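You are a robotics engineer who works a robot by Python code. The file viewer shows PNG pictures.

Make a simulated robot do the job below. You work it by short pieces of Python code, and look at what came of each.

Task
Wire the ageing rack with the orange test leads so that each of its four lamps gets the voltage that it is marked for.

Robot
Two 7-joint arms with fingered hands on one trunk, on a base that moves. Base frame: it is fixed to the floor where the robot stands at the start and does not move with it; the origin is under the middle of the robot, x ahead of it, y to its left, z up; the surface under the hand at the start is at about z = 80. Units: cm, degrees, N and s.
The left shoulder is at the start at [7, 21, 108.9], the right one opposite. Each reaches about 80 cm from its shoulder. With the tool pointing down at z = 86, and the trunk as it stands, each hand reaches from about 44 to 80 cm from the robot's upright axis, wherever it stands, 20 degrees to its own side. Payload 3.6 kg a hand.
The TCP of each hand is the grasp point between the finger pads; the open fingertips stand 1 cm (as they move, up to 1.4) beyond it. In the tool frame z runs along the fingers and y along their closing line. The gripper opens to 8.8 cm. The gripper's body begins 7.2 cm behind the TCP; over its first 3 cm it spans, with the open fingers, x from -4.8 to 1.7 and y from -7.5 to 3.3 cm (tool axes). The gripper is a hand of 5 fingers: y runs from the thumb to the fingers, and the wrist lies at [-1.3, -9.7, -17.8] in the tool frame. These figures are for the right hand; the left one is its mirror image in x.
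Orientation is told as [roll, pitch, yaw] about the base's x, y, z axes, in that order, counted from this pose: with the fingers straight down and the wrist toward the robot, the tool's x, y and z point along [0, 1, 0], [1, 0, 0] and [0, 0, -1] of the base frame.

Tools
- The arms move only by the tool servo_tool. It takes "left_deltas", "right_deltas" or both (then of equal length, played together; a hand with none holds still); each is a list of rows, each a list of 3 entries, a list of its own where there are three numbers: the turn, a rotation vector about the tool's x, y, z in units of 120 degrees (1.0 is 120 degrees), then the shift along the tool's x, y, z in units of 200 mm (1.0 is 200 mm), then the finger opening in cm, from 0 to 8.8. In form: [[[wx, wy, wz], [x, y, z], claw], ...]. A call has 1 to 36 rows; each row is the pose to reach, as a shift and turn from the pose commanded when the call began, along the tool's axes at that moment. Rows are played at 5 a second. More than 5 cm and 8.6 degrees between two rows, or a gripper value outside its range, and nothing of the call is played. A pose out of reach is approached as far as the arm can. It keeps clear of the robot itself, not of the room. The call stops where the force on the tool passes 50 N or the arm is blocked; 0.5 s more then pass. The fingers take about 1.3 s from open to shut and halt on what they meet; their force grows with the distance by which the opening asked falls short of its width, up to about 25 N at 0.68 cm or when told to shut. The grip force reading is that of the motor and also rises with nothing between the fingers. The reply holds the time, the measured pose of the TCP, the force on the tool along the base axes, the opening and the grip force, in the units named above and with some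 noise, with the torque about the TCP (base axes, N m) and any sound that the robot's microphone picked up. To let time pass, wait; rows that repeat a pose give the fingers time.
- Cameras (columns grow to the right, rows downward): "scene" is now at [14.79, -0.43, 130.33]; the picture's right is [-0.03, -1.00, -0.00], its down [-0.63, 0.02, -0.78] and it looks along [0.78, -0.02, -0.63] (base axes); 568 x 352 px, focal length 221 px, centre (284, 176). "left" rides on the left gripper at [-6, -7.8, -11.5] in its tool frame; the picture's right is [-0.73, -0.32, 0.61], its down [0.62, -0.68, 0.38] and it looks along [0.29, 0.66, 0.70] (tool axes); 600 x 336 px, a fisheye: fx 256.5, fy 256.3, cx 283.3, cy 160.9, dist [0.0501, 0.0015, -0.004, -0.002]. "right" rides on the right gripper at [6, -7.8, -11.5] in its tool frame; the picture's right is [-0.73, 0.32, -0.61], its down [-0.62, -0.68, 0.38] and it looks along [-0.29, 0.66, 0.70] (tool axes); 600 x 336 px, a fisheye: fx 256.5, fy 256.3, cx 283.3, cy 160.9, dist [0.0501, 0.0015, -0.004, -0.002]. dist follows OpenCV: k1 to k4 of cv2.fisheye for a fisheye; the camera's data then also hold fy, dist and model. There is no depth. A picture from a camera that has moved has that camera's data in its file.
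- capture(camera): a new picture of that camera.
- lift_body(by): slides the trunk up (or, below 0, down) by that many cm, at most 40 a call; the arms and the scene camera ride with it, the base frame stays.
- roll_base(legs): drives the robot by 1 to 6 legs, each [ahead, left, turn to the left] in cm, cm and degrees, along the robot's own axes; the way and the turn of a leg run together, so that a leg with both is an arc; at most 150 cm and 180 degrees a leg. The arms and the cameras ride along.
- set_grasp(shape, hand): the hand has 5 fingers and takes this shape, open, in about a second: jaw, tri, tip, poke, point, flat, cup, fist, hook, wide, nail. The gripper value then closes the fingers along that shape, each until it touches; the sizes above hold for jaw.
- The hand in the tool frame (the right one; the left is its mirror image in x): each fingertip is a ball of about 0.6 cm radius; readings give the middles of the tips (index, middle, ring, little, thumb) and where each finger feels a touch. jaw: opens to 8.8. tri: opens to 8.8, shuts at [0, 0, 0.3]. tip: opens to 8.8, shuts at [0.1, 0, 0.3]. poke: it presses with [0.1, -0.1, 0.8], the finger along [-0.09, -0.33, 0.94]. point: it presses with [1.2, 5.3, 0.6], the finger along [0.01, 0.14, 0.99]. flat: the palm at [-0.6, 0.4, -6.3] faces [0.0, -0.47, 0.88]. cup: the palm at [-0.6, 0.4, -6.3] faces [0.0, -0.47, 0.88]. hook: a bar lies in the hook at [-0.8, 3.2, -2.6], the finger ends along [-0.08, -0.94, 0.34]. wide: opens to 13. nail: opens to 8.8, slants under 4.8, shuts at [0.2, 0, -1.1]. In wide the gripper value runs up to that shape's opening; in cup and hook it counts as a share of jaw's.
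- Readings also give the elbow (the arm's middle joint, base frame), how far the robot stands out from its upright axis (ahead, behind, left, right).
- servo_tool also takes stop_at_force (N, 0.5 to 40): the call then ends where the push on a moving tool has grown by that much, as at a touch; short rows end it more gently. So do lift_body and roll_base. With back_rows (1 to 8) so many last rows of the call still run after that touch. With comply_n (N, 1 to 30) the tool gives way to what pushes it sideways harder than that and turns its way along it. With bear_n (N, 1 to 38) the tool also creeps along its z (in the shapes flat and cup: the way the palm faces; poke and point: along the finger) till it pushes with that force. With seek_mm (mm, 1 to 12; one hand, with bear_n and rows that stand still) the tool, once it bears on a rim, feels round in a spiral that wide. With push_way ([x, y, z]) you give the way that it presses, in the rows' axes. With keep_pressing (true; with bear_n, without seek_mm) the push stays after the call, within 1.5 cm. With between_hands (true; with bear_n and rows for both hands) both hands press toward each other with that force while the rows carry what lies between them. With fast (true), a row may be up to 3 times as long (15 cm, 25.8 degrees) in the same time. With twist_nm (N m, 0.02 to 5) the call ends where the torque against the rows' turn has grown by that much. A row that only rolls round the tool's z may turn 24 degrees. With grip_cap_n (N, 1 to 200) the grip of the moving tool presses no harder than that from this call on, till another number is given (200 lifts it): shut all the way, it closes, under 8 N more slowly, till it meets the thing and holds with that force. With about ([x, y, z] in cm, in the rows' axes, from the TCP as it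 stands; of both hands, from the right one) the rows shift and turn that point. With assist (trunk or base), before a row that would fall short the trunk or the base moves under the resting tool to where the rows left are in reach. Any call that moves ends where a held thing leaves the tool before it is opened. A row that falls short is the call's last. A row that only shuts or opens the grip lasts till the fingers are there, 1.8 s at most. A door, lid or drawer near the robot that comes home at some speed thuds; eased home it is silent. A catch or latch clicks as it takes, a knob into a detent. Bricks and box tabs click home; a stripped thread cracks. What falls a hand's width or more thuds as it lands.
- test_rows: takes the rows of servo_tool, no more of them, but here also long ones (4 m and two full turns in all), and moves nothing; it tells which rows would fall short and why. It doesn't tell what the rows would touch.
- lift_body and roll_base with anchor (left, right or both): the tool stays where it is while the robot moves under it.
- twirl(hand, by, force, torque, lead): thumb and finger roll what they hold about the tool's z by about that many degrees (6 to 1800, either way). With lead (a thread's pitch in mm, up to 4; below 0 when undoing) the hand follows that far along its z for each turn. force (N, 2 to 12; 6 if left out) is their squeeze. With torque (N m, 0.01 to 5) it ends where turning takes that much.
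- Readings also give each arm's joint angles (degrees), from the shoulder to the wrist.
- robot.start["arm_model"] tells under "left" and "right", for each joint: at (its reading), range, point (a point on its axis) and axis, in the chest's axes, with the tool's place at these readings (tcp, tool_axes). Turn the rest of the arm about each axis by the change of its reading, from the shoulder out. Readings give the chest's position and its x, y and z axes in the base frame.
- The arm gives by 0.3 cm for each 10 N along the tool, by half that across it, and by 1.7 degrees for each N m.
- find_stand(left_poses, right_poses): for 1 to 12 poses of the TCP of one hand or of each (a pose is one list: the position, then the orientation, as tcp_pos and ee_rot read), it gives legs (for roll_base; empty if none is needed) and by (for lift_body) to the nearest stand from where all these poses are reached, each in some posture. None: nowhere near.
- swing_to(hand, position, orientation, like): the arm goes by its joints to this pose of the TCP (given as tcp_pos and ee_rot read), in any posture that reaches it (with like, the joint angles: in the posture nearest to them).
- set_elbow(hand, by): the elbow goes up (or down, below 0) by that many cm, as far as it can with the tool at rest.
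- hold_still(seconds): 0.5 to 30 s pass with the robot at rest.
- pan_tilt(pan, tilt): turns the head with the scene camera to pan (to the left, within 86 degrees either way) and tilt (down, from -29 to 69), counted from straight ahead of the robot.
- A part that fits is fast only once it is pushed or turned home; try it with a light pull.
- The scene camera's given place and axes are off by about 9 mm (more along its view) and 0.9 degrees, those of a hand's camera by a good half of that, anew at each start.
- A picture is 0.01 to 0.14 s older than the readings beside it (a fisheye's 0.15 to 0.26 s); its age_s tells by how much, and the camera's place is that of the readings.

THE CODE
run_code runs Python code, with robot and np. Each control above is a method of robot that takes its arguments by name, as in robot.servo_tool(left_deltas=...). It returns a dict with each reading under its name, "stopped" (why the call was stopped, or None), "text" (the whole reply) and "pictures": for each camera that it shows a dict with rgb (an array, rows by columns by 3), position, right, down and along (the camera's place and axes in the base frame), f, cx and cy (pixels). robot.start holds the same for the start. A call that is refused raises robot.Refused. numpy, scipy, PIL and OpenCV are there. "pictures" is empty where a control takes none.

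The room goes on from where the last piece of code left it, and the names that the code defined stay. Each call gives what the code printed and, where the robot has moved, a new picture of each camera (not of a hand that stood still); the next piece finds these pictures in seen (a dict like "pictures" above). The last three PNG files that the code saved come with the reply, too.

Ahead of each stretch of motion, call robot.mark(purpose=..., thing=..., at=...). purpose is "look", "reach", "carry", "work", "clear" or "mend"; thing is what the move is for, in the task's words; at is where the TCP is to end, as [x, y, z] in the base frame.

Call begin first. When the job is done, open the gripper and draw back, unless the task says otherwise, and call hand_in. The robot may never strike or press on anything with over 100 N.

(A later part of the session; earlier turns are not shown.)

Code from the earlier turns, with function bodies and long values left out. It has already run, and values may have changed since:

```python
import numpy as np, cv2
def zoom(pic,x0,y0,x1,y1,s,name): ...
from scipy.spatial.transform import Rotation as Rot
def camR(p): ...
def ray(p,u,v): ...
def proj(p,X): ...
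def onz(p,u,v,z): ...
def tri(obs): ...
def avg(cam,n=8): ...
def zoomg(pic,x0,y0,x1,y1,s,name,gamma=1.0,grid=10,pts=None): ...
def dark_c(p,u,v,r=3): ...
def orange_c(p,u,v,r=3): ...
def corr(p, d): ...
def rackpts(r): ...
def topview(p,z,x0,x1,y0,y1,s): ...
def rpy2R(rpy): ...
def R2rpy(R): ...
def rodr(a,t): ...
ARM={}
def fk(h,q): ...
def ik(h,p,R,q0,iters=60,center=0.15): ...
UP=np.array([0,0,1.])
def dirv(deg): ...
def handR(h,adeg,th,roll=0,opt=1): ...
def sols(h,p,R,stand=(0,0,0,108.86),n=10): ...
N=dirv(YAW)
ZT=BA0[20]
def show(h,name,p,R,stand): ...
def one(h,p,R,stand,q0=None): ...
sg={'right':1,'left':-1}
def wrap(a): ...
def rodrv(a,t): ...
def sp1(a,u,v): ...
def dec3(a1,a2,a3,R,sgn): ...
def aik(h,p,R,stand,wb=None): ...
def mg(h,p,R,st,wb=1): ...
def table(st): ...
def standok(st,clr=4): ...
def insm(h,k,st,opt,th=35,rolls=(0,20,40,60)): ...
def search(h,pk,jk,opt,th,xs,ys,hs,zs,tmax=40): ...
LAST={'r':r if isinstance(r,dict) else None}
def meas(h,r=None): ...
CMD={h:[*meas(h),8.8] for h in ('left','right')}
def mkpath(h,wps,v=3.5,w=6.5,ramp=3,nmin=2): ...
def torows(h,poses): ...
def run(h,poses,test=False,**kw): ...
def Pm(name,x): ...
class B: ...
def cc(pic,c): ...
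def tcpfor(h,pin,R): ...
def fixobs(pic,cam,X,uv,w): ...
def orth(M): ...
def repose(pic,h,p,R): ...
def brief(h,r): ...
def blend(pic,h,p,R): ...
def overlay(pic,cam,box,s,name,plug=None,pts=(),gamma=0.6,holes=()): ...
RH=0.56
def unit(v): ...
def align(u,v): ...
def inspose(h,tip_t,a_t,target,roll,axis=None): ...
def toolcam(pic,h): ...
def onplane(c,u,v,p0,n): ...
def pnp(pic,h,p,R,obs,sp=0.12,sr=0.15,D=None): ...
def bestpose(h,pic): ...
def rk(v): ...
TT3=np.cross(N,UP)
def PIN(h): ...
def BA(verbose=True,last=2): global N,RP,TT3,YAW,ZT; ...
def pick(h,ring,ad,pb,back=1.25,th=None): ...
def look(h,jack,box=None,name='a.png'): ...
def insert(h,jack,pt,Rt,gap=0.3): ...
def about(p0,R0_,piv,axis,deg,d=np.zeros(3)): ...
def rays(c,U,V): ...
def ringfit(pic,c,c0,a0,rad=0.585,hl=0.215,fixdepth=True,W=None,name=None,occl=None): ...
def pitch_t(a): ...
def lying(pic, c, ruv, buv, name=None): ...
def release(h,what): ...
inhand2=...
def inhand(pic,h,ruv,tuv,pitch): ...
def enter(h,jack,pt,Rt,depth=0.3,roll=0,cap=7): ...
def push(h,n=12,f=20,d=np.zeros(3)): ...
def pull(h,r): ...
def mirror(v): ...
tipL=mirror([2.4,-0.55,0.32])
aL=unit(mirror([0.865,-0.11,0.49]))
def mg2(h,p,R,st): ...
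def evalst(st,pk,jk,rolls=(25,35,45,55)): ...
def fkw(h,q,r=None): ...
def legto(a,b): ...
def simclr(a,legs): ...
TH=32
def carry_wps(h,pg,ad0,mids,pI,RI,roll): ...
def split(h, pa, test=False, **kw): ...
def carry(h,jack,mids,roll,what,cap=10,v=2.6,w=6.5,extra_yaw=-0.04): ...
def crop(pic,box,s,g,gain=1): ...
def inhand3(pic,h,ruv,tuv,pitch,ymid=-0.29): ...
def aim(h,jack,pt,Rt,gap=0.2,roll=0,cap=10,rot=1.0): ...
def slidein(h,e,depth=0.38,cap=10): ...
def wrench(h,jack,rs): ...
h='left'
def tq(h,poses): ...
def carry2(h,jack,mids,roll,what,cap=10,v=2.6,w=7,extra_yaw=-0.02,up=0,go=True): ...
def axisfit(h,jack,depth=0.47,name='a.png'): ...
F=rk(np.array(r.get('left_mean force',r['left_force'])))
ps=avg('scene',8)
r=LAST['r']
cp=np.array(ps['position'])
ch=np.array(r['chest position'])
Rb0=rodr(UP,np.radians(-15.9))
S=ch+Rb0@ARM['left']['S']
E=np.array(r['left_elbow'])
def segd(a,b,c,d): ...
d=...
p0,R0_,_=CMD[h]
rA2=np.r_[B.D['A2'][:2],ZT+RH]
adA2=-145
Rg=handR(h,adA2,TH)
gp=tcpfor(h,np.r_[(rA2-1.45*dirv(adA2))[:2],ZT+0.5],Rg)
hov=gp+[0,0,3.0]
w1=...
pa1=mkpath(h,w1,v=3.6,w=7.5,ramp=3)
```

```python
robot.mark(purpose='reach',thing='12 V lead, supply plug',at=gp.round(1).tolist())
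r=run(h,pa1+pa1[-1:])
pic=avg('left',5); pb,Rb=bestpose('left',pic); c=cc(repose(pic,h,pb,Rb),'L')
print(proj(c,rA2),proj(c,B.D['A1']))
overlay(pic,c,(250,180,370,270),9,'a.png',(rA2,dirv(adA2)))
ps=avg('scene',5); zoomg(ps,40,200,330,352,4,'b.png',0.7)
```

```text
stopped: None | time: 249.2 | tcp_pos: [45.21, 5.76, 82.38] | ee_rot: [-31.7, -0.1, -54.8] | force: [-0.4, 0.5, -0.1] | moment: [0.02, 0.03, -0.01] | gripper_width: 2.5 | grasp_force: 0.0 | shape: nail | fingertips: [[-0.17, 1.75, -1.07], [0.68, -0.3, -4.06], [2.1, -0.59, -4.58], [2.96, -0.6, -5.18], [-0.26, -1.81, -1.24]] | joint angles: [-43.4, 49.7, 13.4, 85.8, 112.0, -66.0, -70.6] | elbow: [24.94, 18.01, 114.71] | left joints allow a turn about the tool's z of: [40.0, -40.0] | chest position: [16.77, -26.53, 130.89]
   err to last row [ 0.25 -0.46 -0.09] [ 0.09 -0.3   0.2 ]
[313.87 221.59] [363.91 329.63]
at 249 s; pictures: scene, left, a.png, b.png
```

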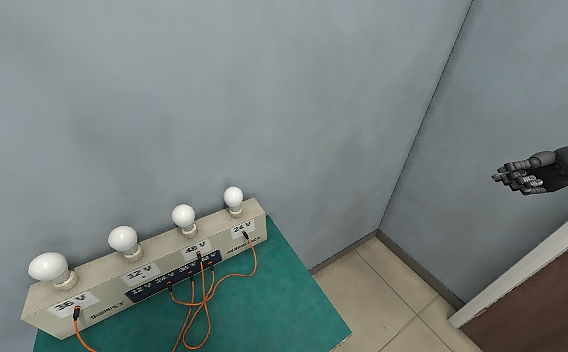

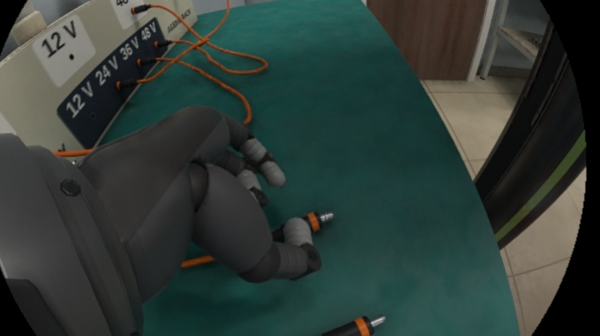

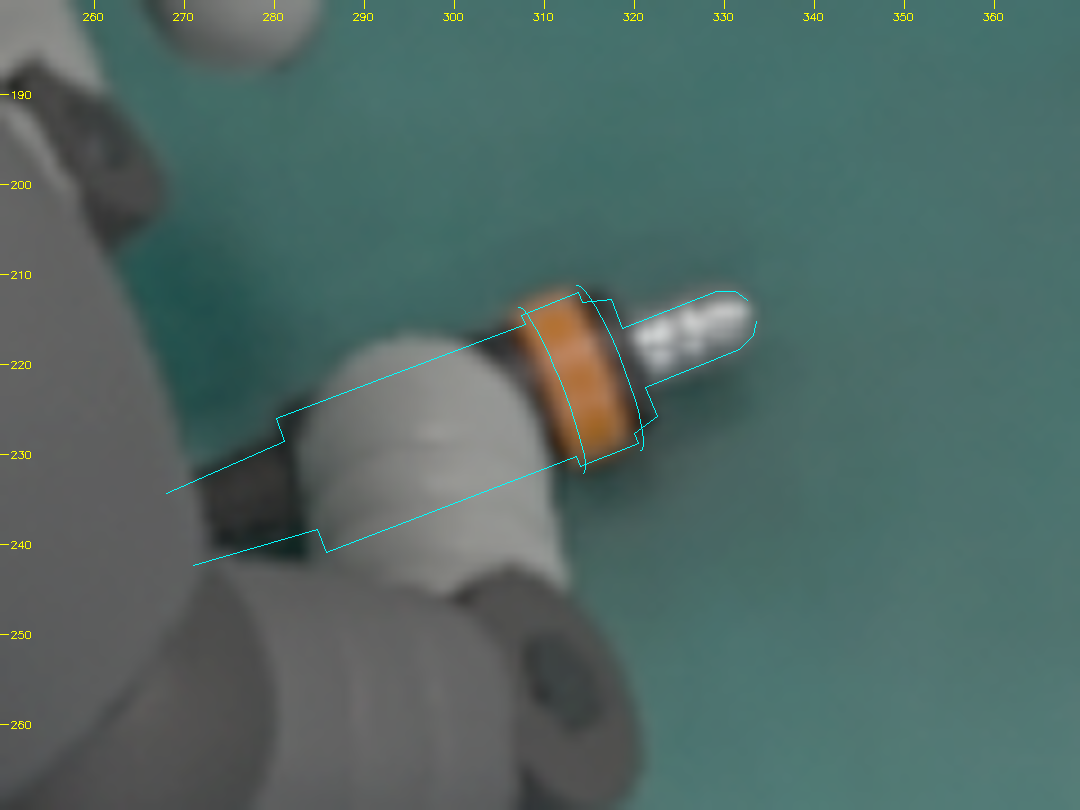

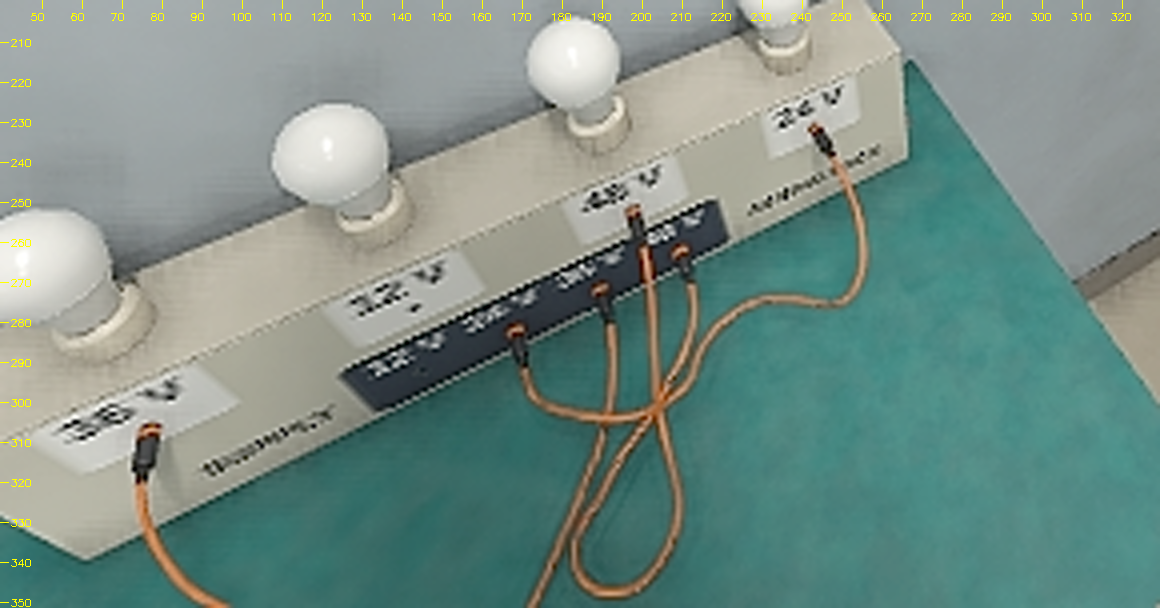

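```python
pm,Rm=meas(h); CMD[h][0]=pm+np.array([0,0,0.08]); 
pb,Rb=bestpose('left',pic); c=cc(repose(pic,h,pb,Rb),'L')
ring,ad=lying(pic,c,(313.6,221.2),(272.5,235.6))
tp_=onz(c,333.3,214.2,ZT+.6); bk=onz(c,272.5,235.6,ZT+.48); ad2=np.degrees(np.arctan2(*(tp_-bk)[[1,0]])); print(ad2)
rA1=onz(c,364,326.5,ZT+RH); tA1=onz(c,385,319.5,ZT+.6); bA1=onz(c,330,338,ZT+.5); print('A1',rA1,np.degrees(np.arctan2(*(tA1-bA1)[[1,0]])))
r=pick(h,ring,(ad+ad2)/2,pb,back=1.5)
pic=avg('left',5); pb,Rb=bestpose('left',pic)
cen,a,tc=inhand2(pic,h)
overlay(pic,tc,(250,160,350,240),11,'a.png',(cen,a))
```

```text
ring [44.18  5.56 80.61] dir by rear -147.6 by ring -145.5 len 2.71 {'r': np.float64(0.527), 'hl': np.float64(0.208), 'blur': np.float64(1.22), 'rms': 1.3}
-147.62575364968166
A1 [40.08 11.28 80.61] -151.35007471044193
stopped: None | time: 250.2 | tcp_pos: [45.06, 6.22, 80.08] | ee_rot: [-31.9, -0.1, -57.3] | force: [0.6, 0.1, 0.1] | moment: [0.02, 0.0, 0.0] | gripper_width: 2.4 | grasp_force: 0.0 | shape: nail | fingertips: [[-0.16, 1.65, -1.03], [0.68, -0.3, -4.06], [2.1, -0.59, -4.58], [2.96, -0.6, -5.18], [-0.19, -1.81, -1.25]] | joint angles: [-37.1, 48.7, 8.5, 78.9, 110.5, -68.6, -75.1] | elbow: [26.21, 17.13, 113.13] | left joints allow a turn about the tool's z of: [30.0, -40.0] | chest position: [16.78, -26.53, 130.89]
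   err to last row [-0.14  0.18  0.06] [-0.03 -0.14  0.32]
stopped: None | time: 252.9 | tcp_pos: [45.03, 6.18, 79.61] | ee_rot: [-31.8, 0.0, -57.3] | force: [-0.9, 0.1, 2.1] | mean force: [-0.22, 0.13, 1.12] | moment: [0.0, -0.03, 0.0] | gripper_width: 0.64 | grasp_force: 3.8 | shape: nail | fingertips: [[-0.34, 0.72, -0.95], [0.7, -0.32, -4.49], [2.12, -0.55, -5.01], [3.09, -0.65, -5.58], [-0.24, -1.32, -1.21]] | touch: [[-0.11, 0.53, -0.91], -, -, -, [-0.18, -0.92, -1.11]] | joint angles: [-36.2, 48.3, 7.9, 78.2, 110.1, -68.5, -75.4] | elbow: [26.5, 16.74, 112.62] | left joints allow a turn about the tool's z of: [30.0, -50.0] | chest position: [16.76, -26.56, 130.89]
   err to last row [-0.17  0.14 -0.41] [ 0.11 -0.17  0.32]
tips [array([45.6 ,  5.69, 80.6 ]), array([44.68,  7.53, 80.76])]
ring [-1.3  -0.23 -0.18] pitch,yaw (np.float64(29.0), np.float64(-2.2)) {'r': np.float64(0.667), 'hl': np.float64(0.202), 'blur': np.float64(1.19), 'rms': 2.3} [310.55 197.28]
at 253 s; pictures: scene, left, a.png
```

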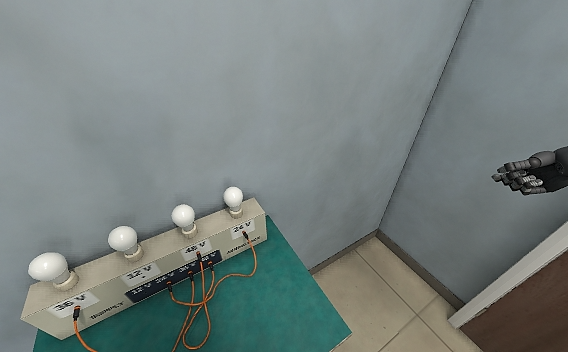

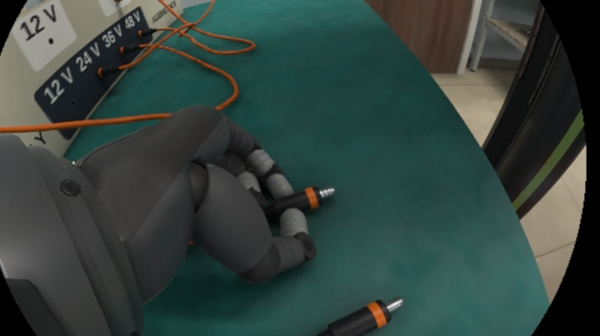

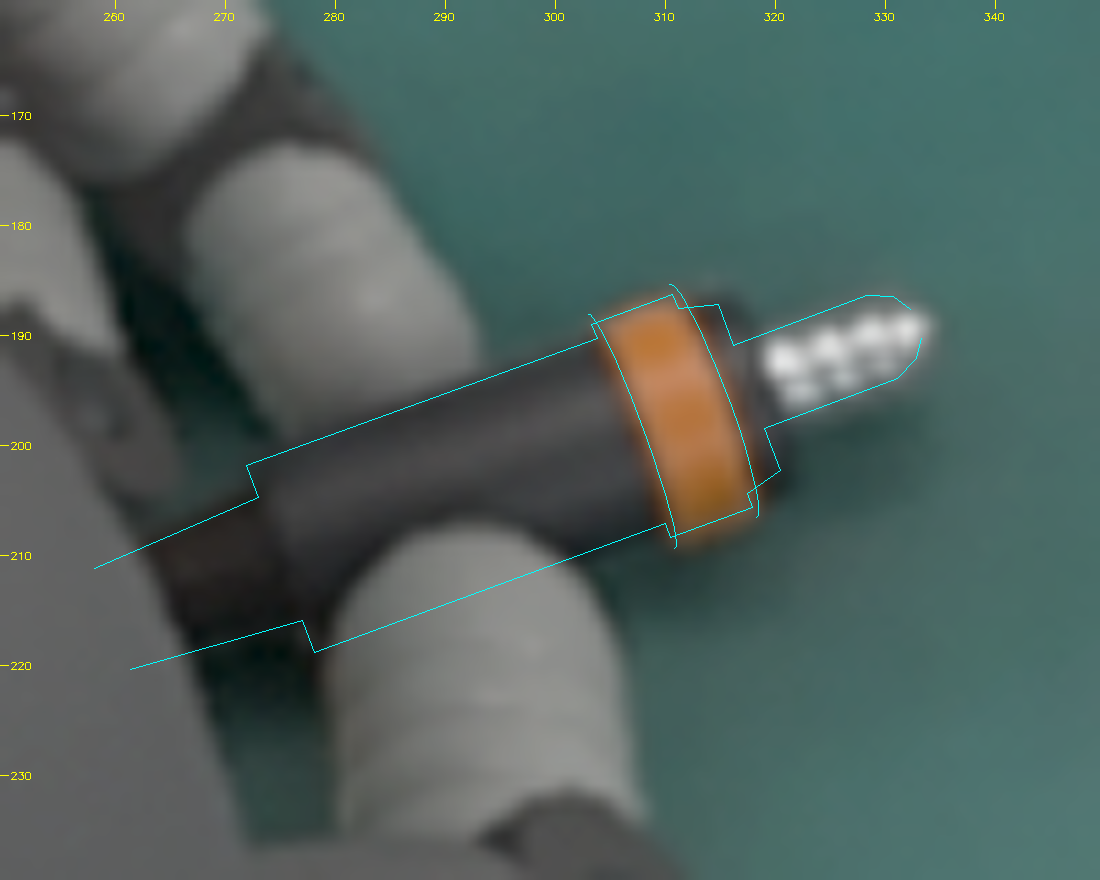

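```python
c=cc(repose(pic,h,pb,Rb),'L')
ring_t,a_t,tip_t=inhand3(pic,h,(310.55,197.3),(334.5,188.8),30.3,ymid=-0.27)
print('world ring',pb+Rb@ring_t,'tip',pb+Rb@tip_t)
print('by table',Rb.T@(onz(c,310.55,197.3,ZT+RH)-pb),Rb.T@(onz(c,334.5,188.8,ZT+RH+0.04)-pb))
cs=cc(ps,'S')
def ray(c,u,v): return unit(onz(c,u,v,0)-c['position'])
Lp=[(2,130),(40,126.5),(80,123),(120,119.5),(170,115),(205,111),(225,104),(237,90),(228,77),(200,66),(160,54)]
Sp=[(75.5,322),(77,333),(82,342),(90,348),(97,351)]
for u,v in Lp: print((u,v),onz(c,u,v,ZT+.25).round(1),onz(c,u,v,83).round(1),onz(c,u,v,86).round(1))
for u,v in Sp:
    d=ray(cs,u,v); zs=np.arange(80.3,91,0.1); P=cs['position']+np.outer((zs-cs['position'][2])/d[2],d); q=proj(c,P)
    line=np.interp(q[:,0],[-200,2,170],[148,130,115]); i=np.abs(q[:,1]-line).argmin(); print((u,v),P[i].round(1),q[i].round())
```

```text
dz -0.02 pinch [-0.26 -0.27 -0.97] ring [-1.35 -0.33 -0.33] a (np.float64(30.3), np.float64(-2.8)) len 1.42
world ring [43.99  5.88 80.6 ] tip [42.76  5.17 80.63]
by table [-1.36 -0.34 -0.34] [-2.58 -0.41  0.37]
Traceback (most recent call last):
  File "code123", line 6, in ray
    def ray(c,u,v): return unit(onz(c,u,v,0)-c['position'])
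                                ~~~^^^^^^^^^
  File "code2", line 29, in onz
    o,d=ray(p,u,v); return o+d*(z-o[2])/d[2]
        ~~~^^^^^^^
  File "code123", line 6, in ray
    def ray(c,u,v): return unit(onz(c,u,v,0)-c['position'])
                                ~~~^^^^^^^^^
  File "code2", line 29, in onz
    o,d=ray(p,u,v); return o+d*(z-o[2])/d[2]
        ~~~^^^^^^^
RecursionError: maximum recursion depth exceeded
at 253 s; pictures: none, as the robot has not moved
```

```python
import linecache,re
found=[]
for i in range(1,123):
    src=''.join(linecache.getlines('code%d'%i))
    if re.search(r'^def ray\(',src,re.M): found.append((i,src))
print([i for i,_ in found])
import ast
i,src=found[-1]
for n_ in ast.parse(src).body:
    if isinstance(n_,ast.FunctionDef) and n_.name=='ray':
        s_=ast.get_source_segment(src,n_); print(s_); exec(s_,globals())
print(onz(c,310.55,197.3,ZT+RH))
```

```text
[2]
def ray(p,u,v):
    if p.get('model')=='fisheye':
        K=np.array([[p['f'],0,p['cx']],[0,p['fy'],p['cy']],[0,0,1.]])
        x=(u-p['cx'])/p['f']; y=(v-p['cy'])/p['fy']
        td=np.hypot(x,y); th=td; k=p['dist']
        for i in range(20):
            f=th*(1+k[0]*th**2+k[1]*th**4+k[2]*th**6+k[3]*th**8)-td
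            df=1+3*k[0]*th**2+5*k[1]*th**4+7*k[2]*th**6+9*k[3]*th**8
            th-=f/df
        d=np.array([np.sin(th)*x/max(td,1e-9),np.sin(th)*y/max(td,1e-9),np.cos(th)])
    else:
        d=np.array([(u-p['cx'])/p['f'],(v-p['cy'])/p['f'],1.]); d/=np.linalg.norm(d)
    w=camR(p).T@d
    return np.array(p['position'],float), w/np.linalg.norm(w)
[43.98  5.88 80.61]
at 253 s; pictures: none, as the robot has not moved
```

```python
Lp=[(2,130),(40,126.5),(80,123),(120,119.5),(170,115),(205,111),(225,104),(237,90),(228,77),(200,66),(160,54)]
Sp=[(75.5,322),(77,333),(82,342),(90,348),(97,351)]
for u,v in Lp: print((u,v),onz(c,u,v,ZT+.25).round(1),onz(c,u,v,83).round(1),onz(c,u,v,86).round(1))
for u,v in Sp:
    o_,d=ray(cs,u,v); zs=np.arange(80.3,91,0.1); P_=o_+np.outer((zs-o_[2])/d[2],d); q_=proj(c,P_)
    line=np.interp(q_[:,0],[-200,2,170],[148,130,115]); i=np.abs(q_[:,1]-line).argmin(); print((u,v),P_[i].round(1),q_[i].round())
```

```text
(2, 130) [104.    2.   80.3] [90.3  4.5 83. ] [75.   7.3 86. ]
(40, 126.5) [83.6  1.  80.3] [74.4  3.7 83. ] [64.2  6.7 86. ]
(80, 123) [72.   0.3 80.3] [65.4  3.2 83. ] [58.   6.4 86. ]
(120, 119.5) [64.6 -0.3 80.3] [59.6  2.7 83. ] [54.   6.1 86. ]
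(170, 115) [58.  -0.9 80.3] [54.4  2.2 83. ] [50.5  5.7 86. ]
(205, 111) [54.4 -1.5 80.3] [51.7  1.8 83. ] [48.6  5.4 86. ]
(225, 104) [52.9 -2.5 80.3] [50.5  1.  83. ] [47.8  4.9 86. ]
(237, 90) [52.5 -4.7 80.3] [50.2 -0.7 83. ] [47.6  3.7 86. ]
(228, 77) [54.5 -7.  80.3] [51.7 -2.5 83. ] [48.7  2.5 86. ]
(200, 66) [59.4 -9.9 80.3] [55.6 -4.7 83. ] [51.3  1.  86. ]
(160, 54) [ 69.5 -15.   80.3] [63.4 -8.7 83. ] [56.7 -1.8 86. ]
(75.5, 322) [64.9 11.5 90.1] [-36. 134.]
(77, 333) [62.5 10.7 89.5] [-18. 132.]
(82, 342) [60.6  9.6 88.5] [  9. 130.]
(90, 348) [59.2  8.1 87.4] [ 43. 125.]
(97, 351) [58.4  6.9 86.4] [ 68. 124.]
at 253 s; pictures: none, as the robot has not moved
```

```python
r=carry2(h,'S12',[((48.5,2,85.5),-108,8),((55.5,-2.5,88),-58,18),((63,-2.6,87.5),-8,28)],30,'12 V lead, supply plug',w=7.3,up=1.6,extra_yaw=-0.03)
if r:
    pic,pb,Rb=look(h,'S12')
    cen,a,tc=inhand2(pic,h)
    zoomg(pic,295,165,365,215,16,'b.png',0.55)
    ps=avg('scene',8); zoomg(ps,120,270,180,330,16,'c.png',0.7)
```

```text
28 rows: every row is in reach
left fingertips at the last pose, as now bent (base frame): [[70.3, 0.2, 82.6], [67.8, -0.2, 85.4], [66.5, -1.0, 85.4], [65.5, -1.3, 85.5], [70.7, -1.5, 83.7]]
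stopped: None | time: 259.1 | tcp_pos: [68.64, -1.35, 82.08] | ee_rot: [-27.8, 29.6, 108.3] | force: [-0.6, 1.0, 0.1] | moment: [0.01, 0.04, 0.0] | gripper_width: 0.31 | grasp_force: 4.5 | shape: nail | fingertips: [[-0.25, 0.57, -0.97], [0.73, -0.28, -4.76], [2.06, -0.4, -5.41], [3.07, -0.45, -5.79], [-0.01, -1.2, -1.1]] | touch: [[-0.19, 0.29, -0.86], -, -, -, [-0.16, -0.81, -0.87]] | joint angles: [-4.0, 4.3, 16.6, 98.2, -11.4, -77.9, 124.8] | elbow: [30.49, -5.57, 100.26] | left joints allow a turn about the tool's z of: [360.0, -10.0] | chest position: [16.81, -26.63, 130.71]
   err to last row [-0.05 -0.06 -0.02] [ 0.13 -0.03 -0.11]
pred {'L12': [428.3, 220.3], 'S12': [348.5, 183.5], 'S24': [381.9, 289.0]}
tip-hole [-0.87  0.03  0.03]
ring [-1.2  -0.63 -0.27] pitch,yaw (np.float64(33.7), np.float64(-6.7)) {'r': np.float64(0.542), 'hl': np.float64(0.202), 'blur': np.float64(1.25), 'rms': 1.0} [311.16 203.39]
at 261 s; pictures: scene, left, a.png, b.png, c.png
```

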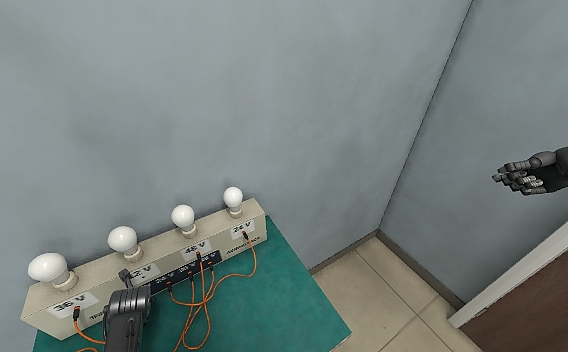

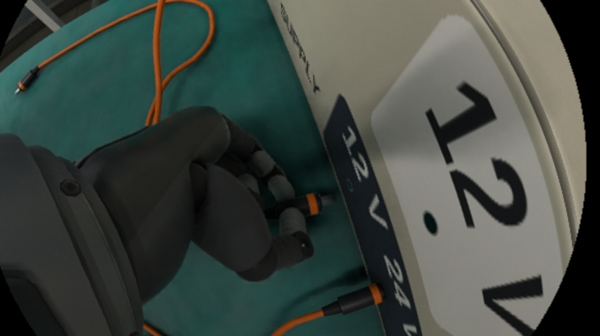

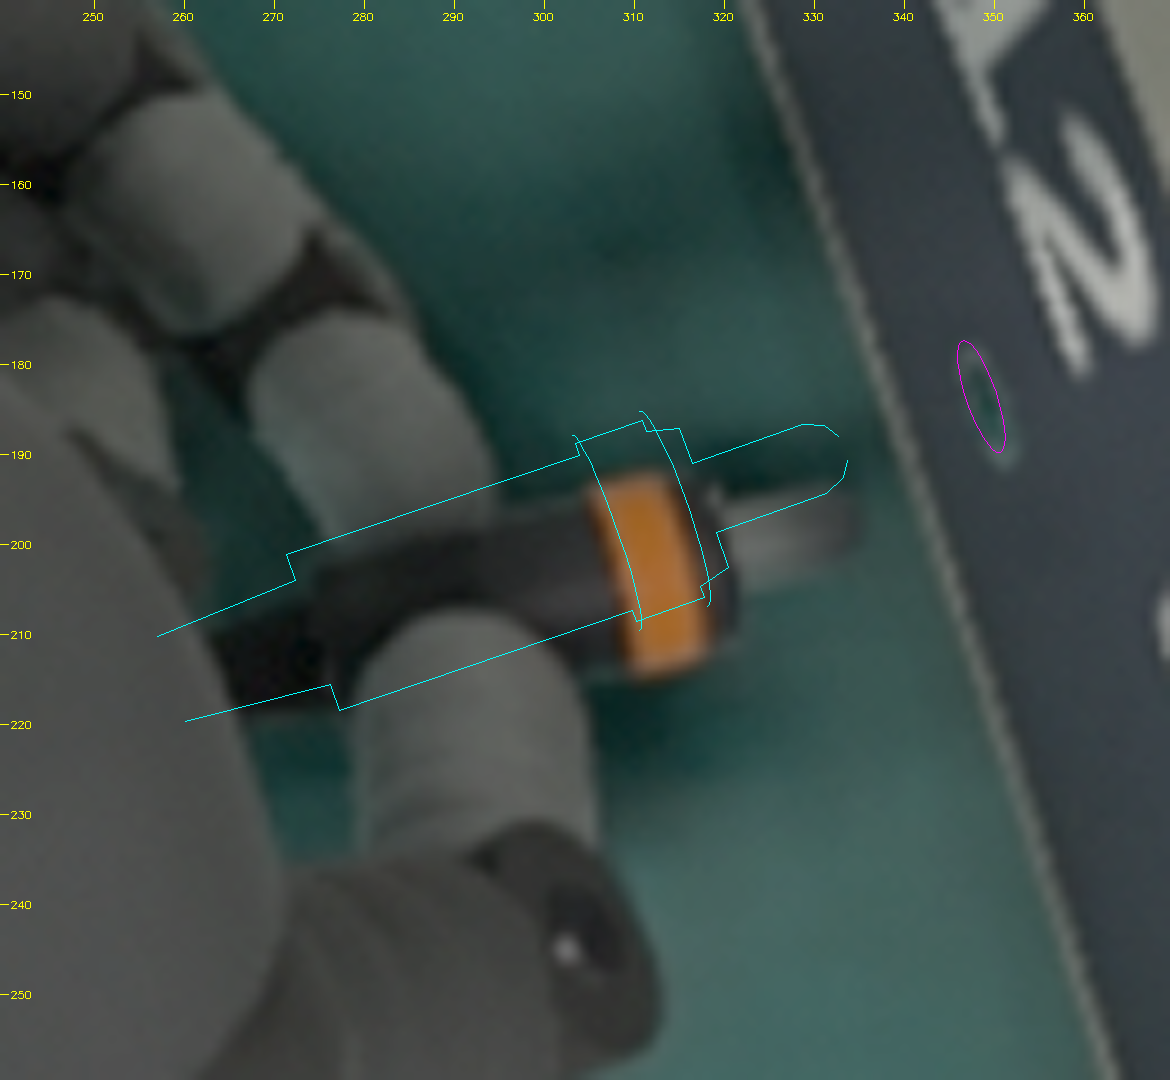

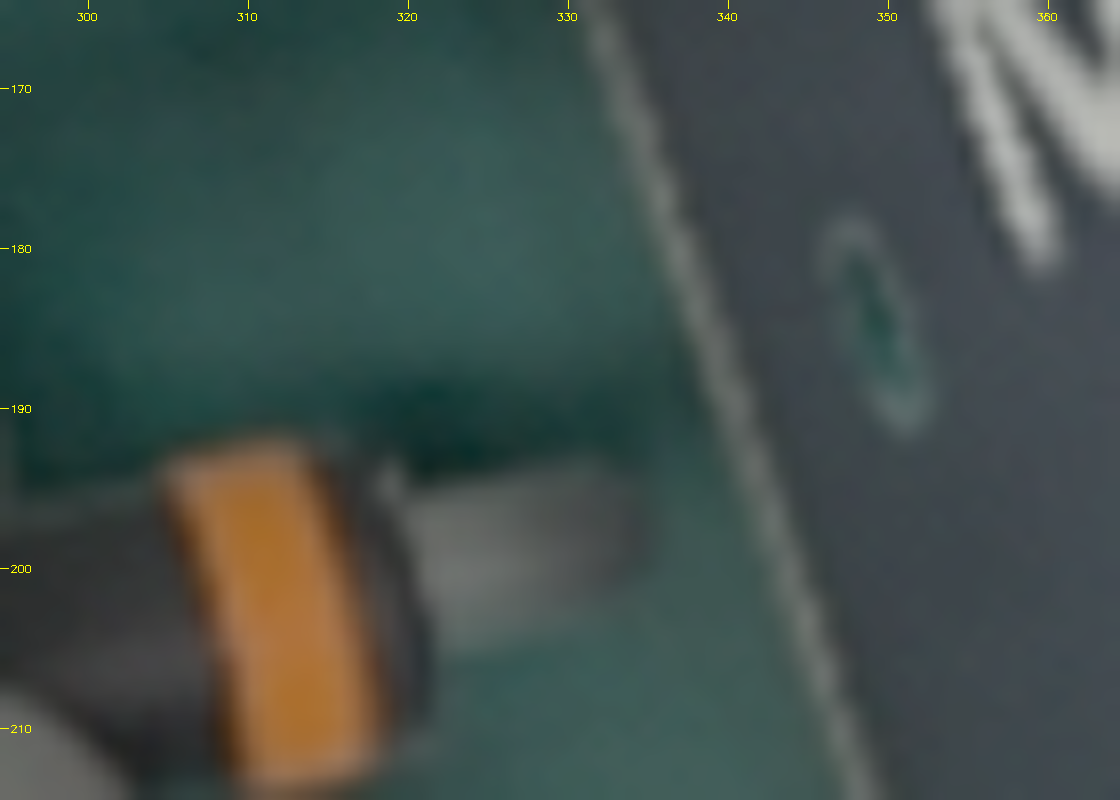

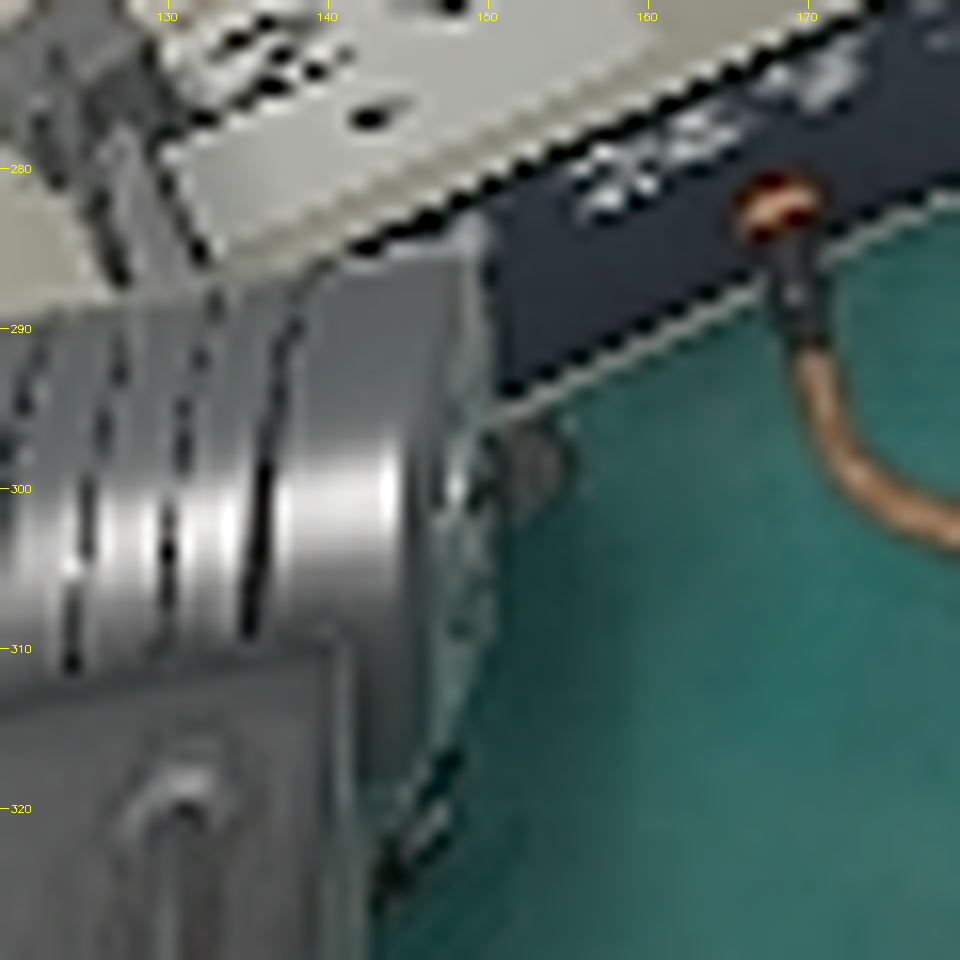

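```python
lu,lv=dark_c(pic,430,223,9); print(lu,lv)
pt,Rt=pnp(pic,h,pb,Rb,{'S12':(349.4,184.9,0.3),'L12':(lu,lv,0.6)})
ring_t,a_t,tip_t=inhand3(pic,h,(311.2,203.4),(335.4,197.2),35,ymid=-0.28)
print('tip-hole',rk(pt+Rt@tip_t-B.D['S12']),'axis',rk(Rt@a_t))
cl=cc(repose(pic,h,pt,Rt),'L'); vd=unit(pt+Rt@tip_t-cl['position']); print('view dir',rk(vd))
overlay(pic,cl,(250,165,365,235),10,'a.png',(pt+Rt@ring_t,Rt@a_t),holes=[B.D['S12']])
```

```text
429.9973629135684 223.00299419188582
pnp dp [-0.04  0.08 -0.01] dr [-0.01  0.    0.01] res [-0.05 -0.03 -0.01 -0.07]
dz 0.38 pinch [-0.03 -0.28 -0.64] ring [-1.07 -0.42  0.08] a (np.float64(35.0), np.float64(-6.1)) len 1.45
tip-hole [-0.92  0.4  -0.44] axis [ 1.    0.07 -0.06]
view dir [ 0.19 -0.01 -0.98]
at 261 s; pictures: a.png
```

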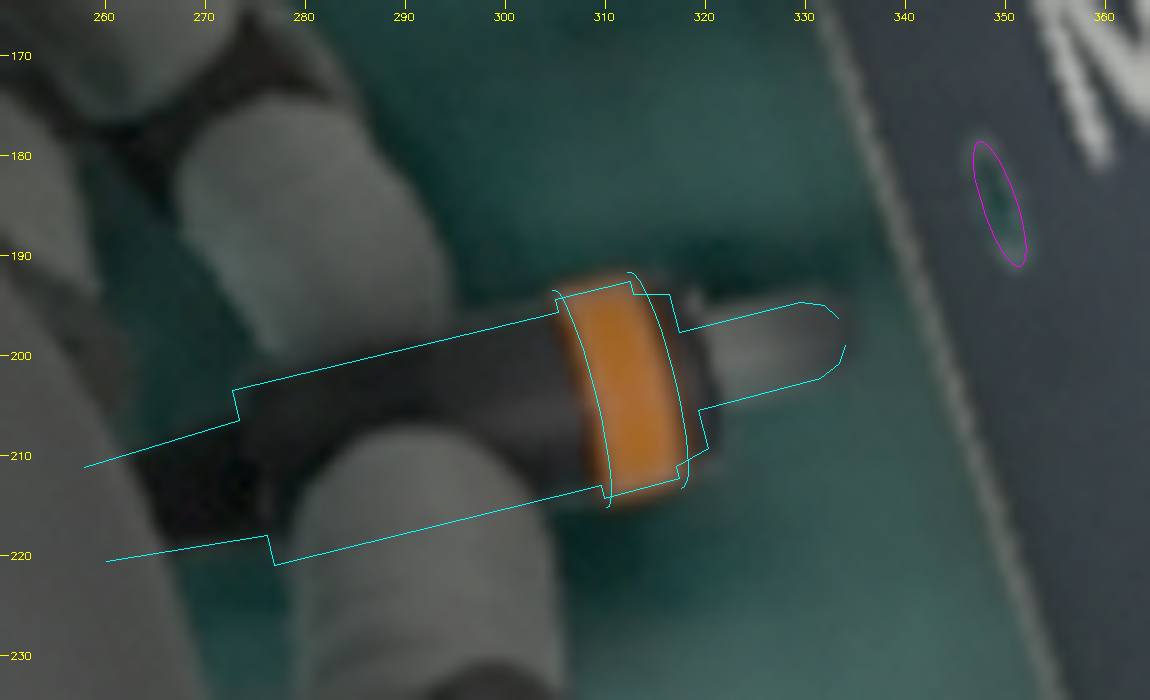

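```python
tip_t=tip_t+0.04*(Rt.T@vd); ring_t=ring_t+0.04*(Rt.T@vd)
r=aim(h,'S12',pt,Rt,gap=0.22,cap=7)
pic,pb,Rb=look(h,'S12')
cen,a,tc=inhand2(pic,h)
zoomg(pic,295,175,365,225,16,'b.png',0.55)
```

```text
tip-hole [-0.92  0.4  -0.48] axis [ 1.    0.07 -0.06]
stopped: None | time: 263.1 | tcp_pos: [69.25, -0.87, 82.41] | ee_rot: [-31.5, 30.1, 110.2] | force: [-1.1, -1.1, -0.2] | moment: [0.02, 0.03, -0.02] | gripper_width: 0.29 | grasp_force: 3.0 | shape: nail | fingertips: [[-0.3, 0.71, -0.91], [0.65, -0.21, -4.61], [2.19, -0.47, -5.18], [3.15, -0.48, -5.71], [-0.01, -1.2, -1.1]] | touch: [[-0.1, 0.37, -0.72], -, -, -, [-0.11, -0.7, -0.92]] | joint angles: [-3.7, 2.9, 17.2, 97.9, -14.5, -75.4, 128.6] | elbow: [30.21, -6.0, 100.06] | left joints allow a turn about the tool's z of: [250.0, -10.0] | chest position: [16.82, -26.64, 130.71]
   err to last row [-0.09  0.03 -0.03] [-0.   -0.12 -0.21]
pred {'L12': [414.4, 240.9], 'S12': [338.3, 196.0], 'S24': [364.0, 301.3]}
tip-hole [-0.19  0.02 -0.08]
ring [-1.19 -0.67 -0.26] pitch,yaw (np.float64(33.5), np.float64(-9.7)) {'r': np.float64(0.548), 'hl': np.float64(0.202), 'blur': np.float64(1.26), 'rms': 1.1} [311.39 204.13]
at 264 s; pictures: scene, left, a.png, b.png
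```

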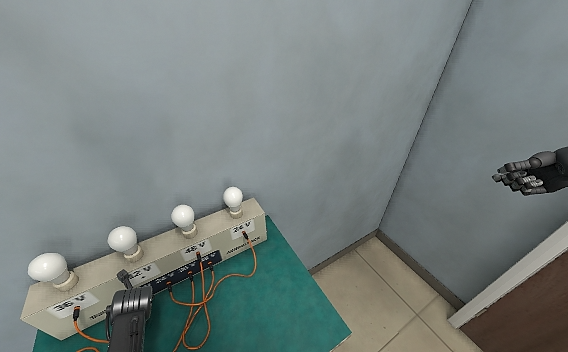

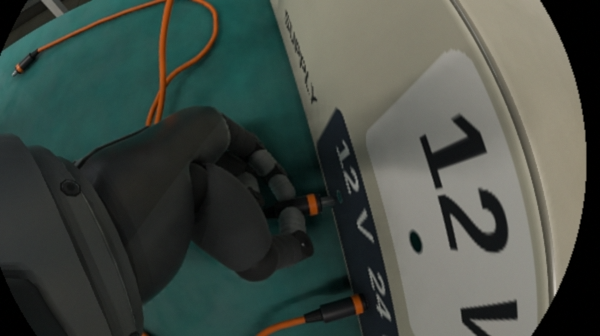

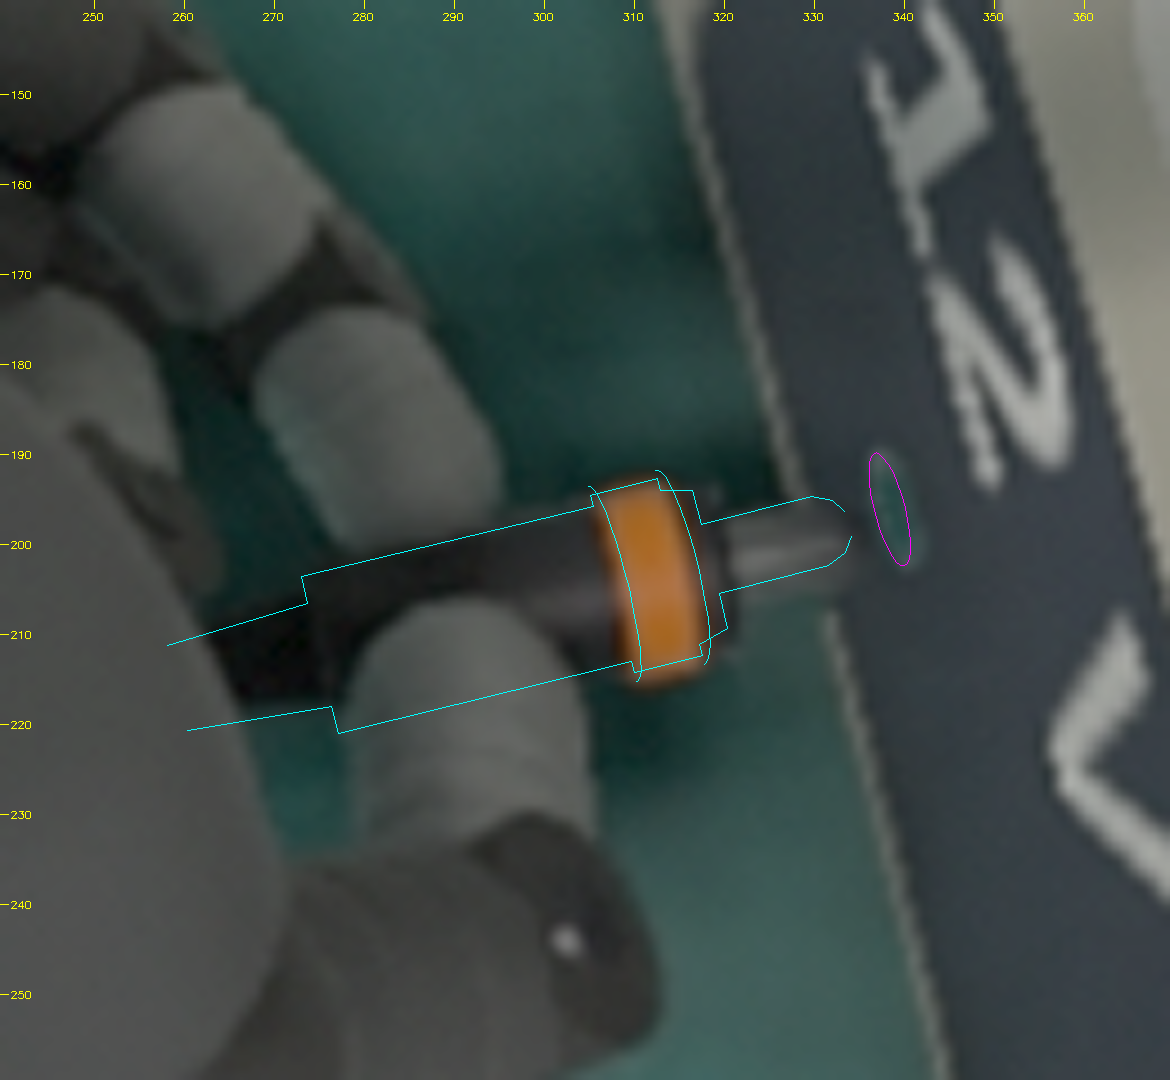

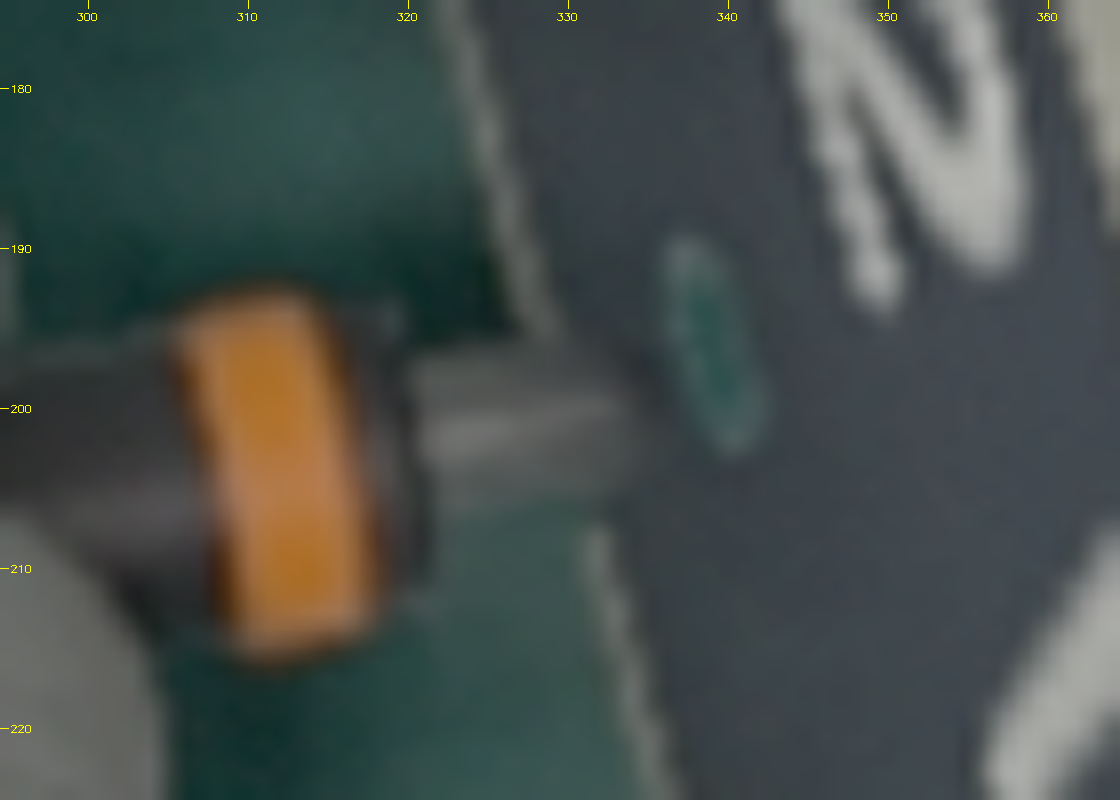

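```python
lu,lv=dark_c(pic,415.5,241.5,9)
pt,Rt=pnp(pic,h,pb,Rb,{'S12':(339.1,196.1,0.3),'L12':(lu,lv,0.6)})
ring_t,a_t,tip_t=inhand3(pic,h,(311.4,204.1),(335.6,199.7),34.9,ymid=-0.265)
def slide2(h,jack,pt,Rt,depth=0.4,cap=8,rot=1.0):
    e=rk(pt+Rt@tip_t-B.D[jack]); print('tip-hole',e,'axis',rk(Rt@a_t))
    p0,R0_,_=CMD[h]; dR=Rot.from_rotvec(rot*Rot.from_matrix(align(Rt@a_t,N)).as_rotvec()).as_matrix(); R1_=dR@R0_
    d=-e[1]*TT3-e[2]*UP+(R0_-R1_)@tip_t
    Rh=Rot.from_rotvec(0.5*Rot.from_matrix(dR).as_rotvec()).as_matrix()@R0_
    r=run(h,[(p0+0.5*d,Rh,0),(p0+d,R1_,0)]+[(p0+d+u*(depth-e[0])*N,R1_,0) for u in (0.1,0.4,0.7,1,1,1)],grip_cap_n=cap)
    wrench(h,jack,[r]); return r
robot.mark(purpose='work',thing='12 V lead, supply plug',at=(CMD[h][0]+1.2*N).round(1).tolist())
r=slide2(h,'S12',pt,Rt,cap=7)
a=axisfit(h,'S12',depth=0.25)
```

```text
pnp dp [-0.04  0.01 -0.01] dr [-0.07  0.04  0.02] res [-0.27  0.37  0.23 -0.4 ]
dz 0.31 pinch [-0.07 -0.26 -0.7 ] ring [-1.09 -0.5   0.01] a (np.float64(34.9), np.float64(-10.9)) len 1.4
tip-hole [-0.25  0.15  0.12] axis [1.   0.07 0.04]
stopped: None | time: 265.7 | tcp_pos: [69.87, -0.81, 82.35] | ee_rot: [-28.5, 29.4, 115.8] | force: [-2.1, -0.9, 0.1] | mean force: [-2.0, -0.65, 0.16] | moment: [0.04, -0.04, -0.03] | gripper_width: 0.28 | grasp_force: 4.2 | shape: nail | fingertips: [[-0.3, 0.71, -0.91], [0.63, -0.18, -4.74], [2.1, -0.51, -5.34], [3.15, -0.48, -5.71], [-0.15, -1.17, -1.19]] | touch: [[-0.06, 0.31, -0.58], -, -, -, [-0.21, -0.79, -0.72]] | joint angles: [-0.2, 2.8, 17.2, 95.4, -16.3, -80.0, 131.4] | elbow: [32.18, -6.59, 100.13] | left joints allow a turn about the tool's z of: [250.0, -10.0] | chest position: [16.77, -26.66, 130.66]
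   err to last row [-0.08 -0.02 -0.08] [ 0.18  0.14 -0.3 ]
F [-2.1   0.17  0.16] M at mouth (about in,right,up) [ 2.8  3.  -2.8] Ncm
axis [ 0.99 -0.06  0.12] toward cam 6.9 deg, across 3.8 deg e2 [ 0.   -1.    0.03] {'r': np.float64(0.569), 'hl': np.float64(0.206), 'blur': np.float64(1.26), 'rms': 0.9} ring [-1.13  0.11  0.  ]
tip [-2.41 -0.91 -0.19]
tip [-2.33  0.66  0.88]
at 266 s; pictures: scene, left, a.png
```

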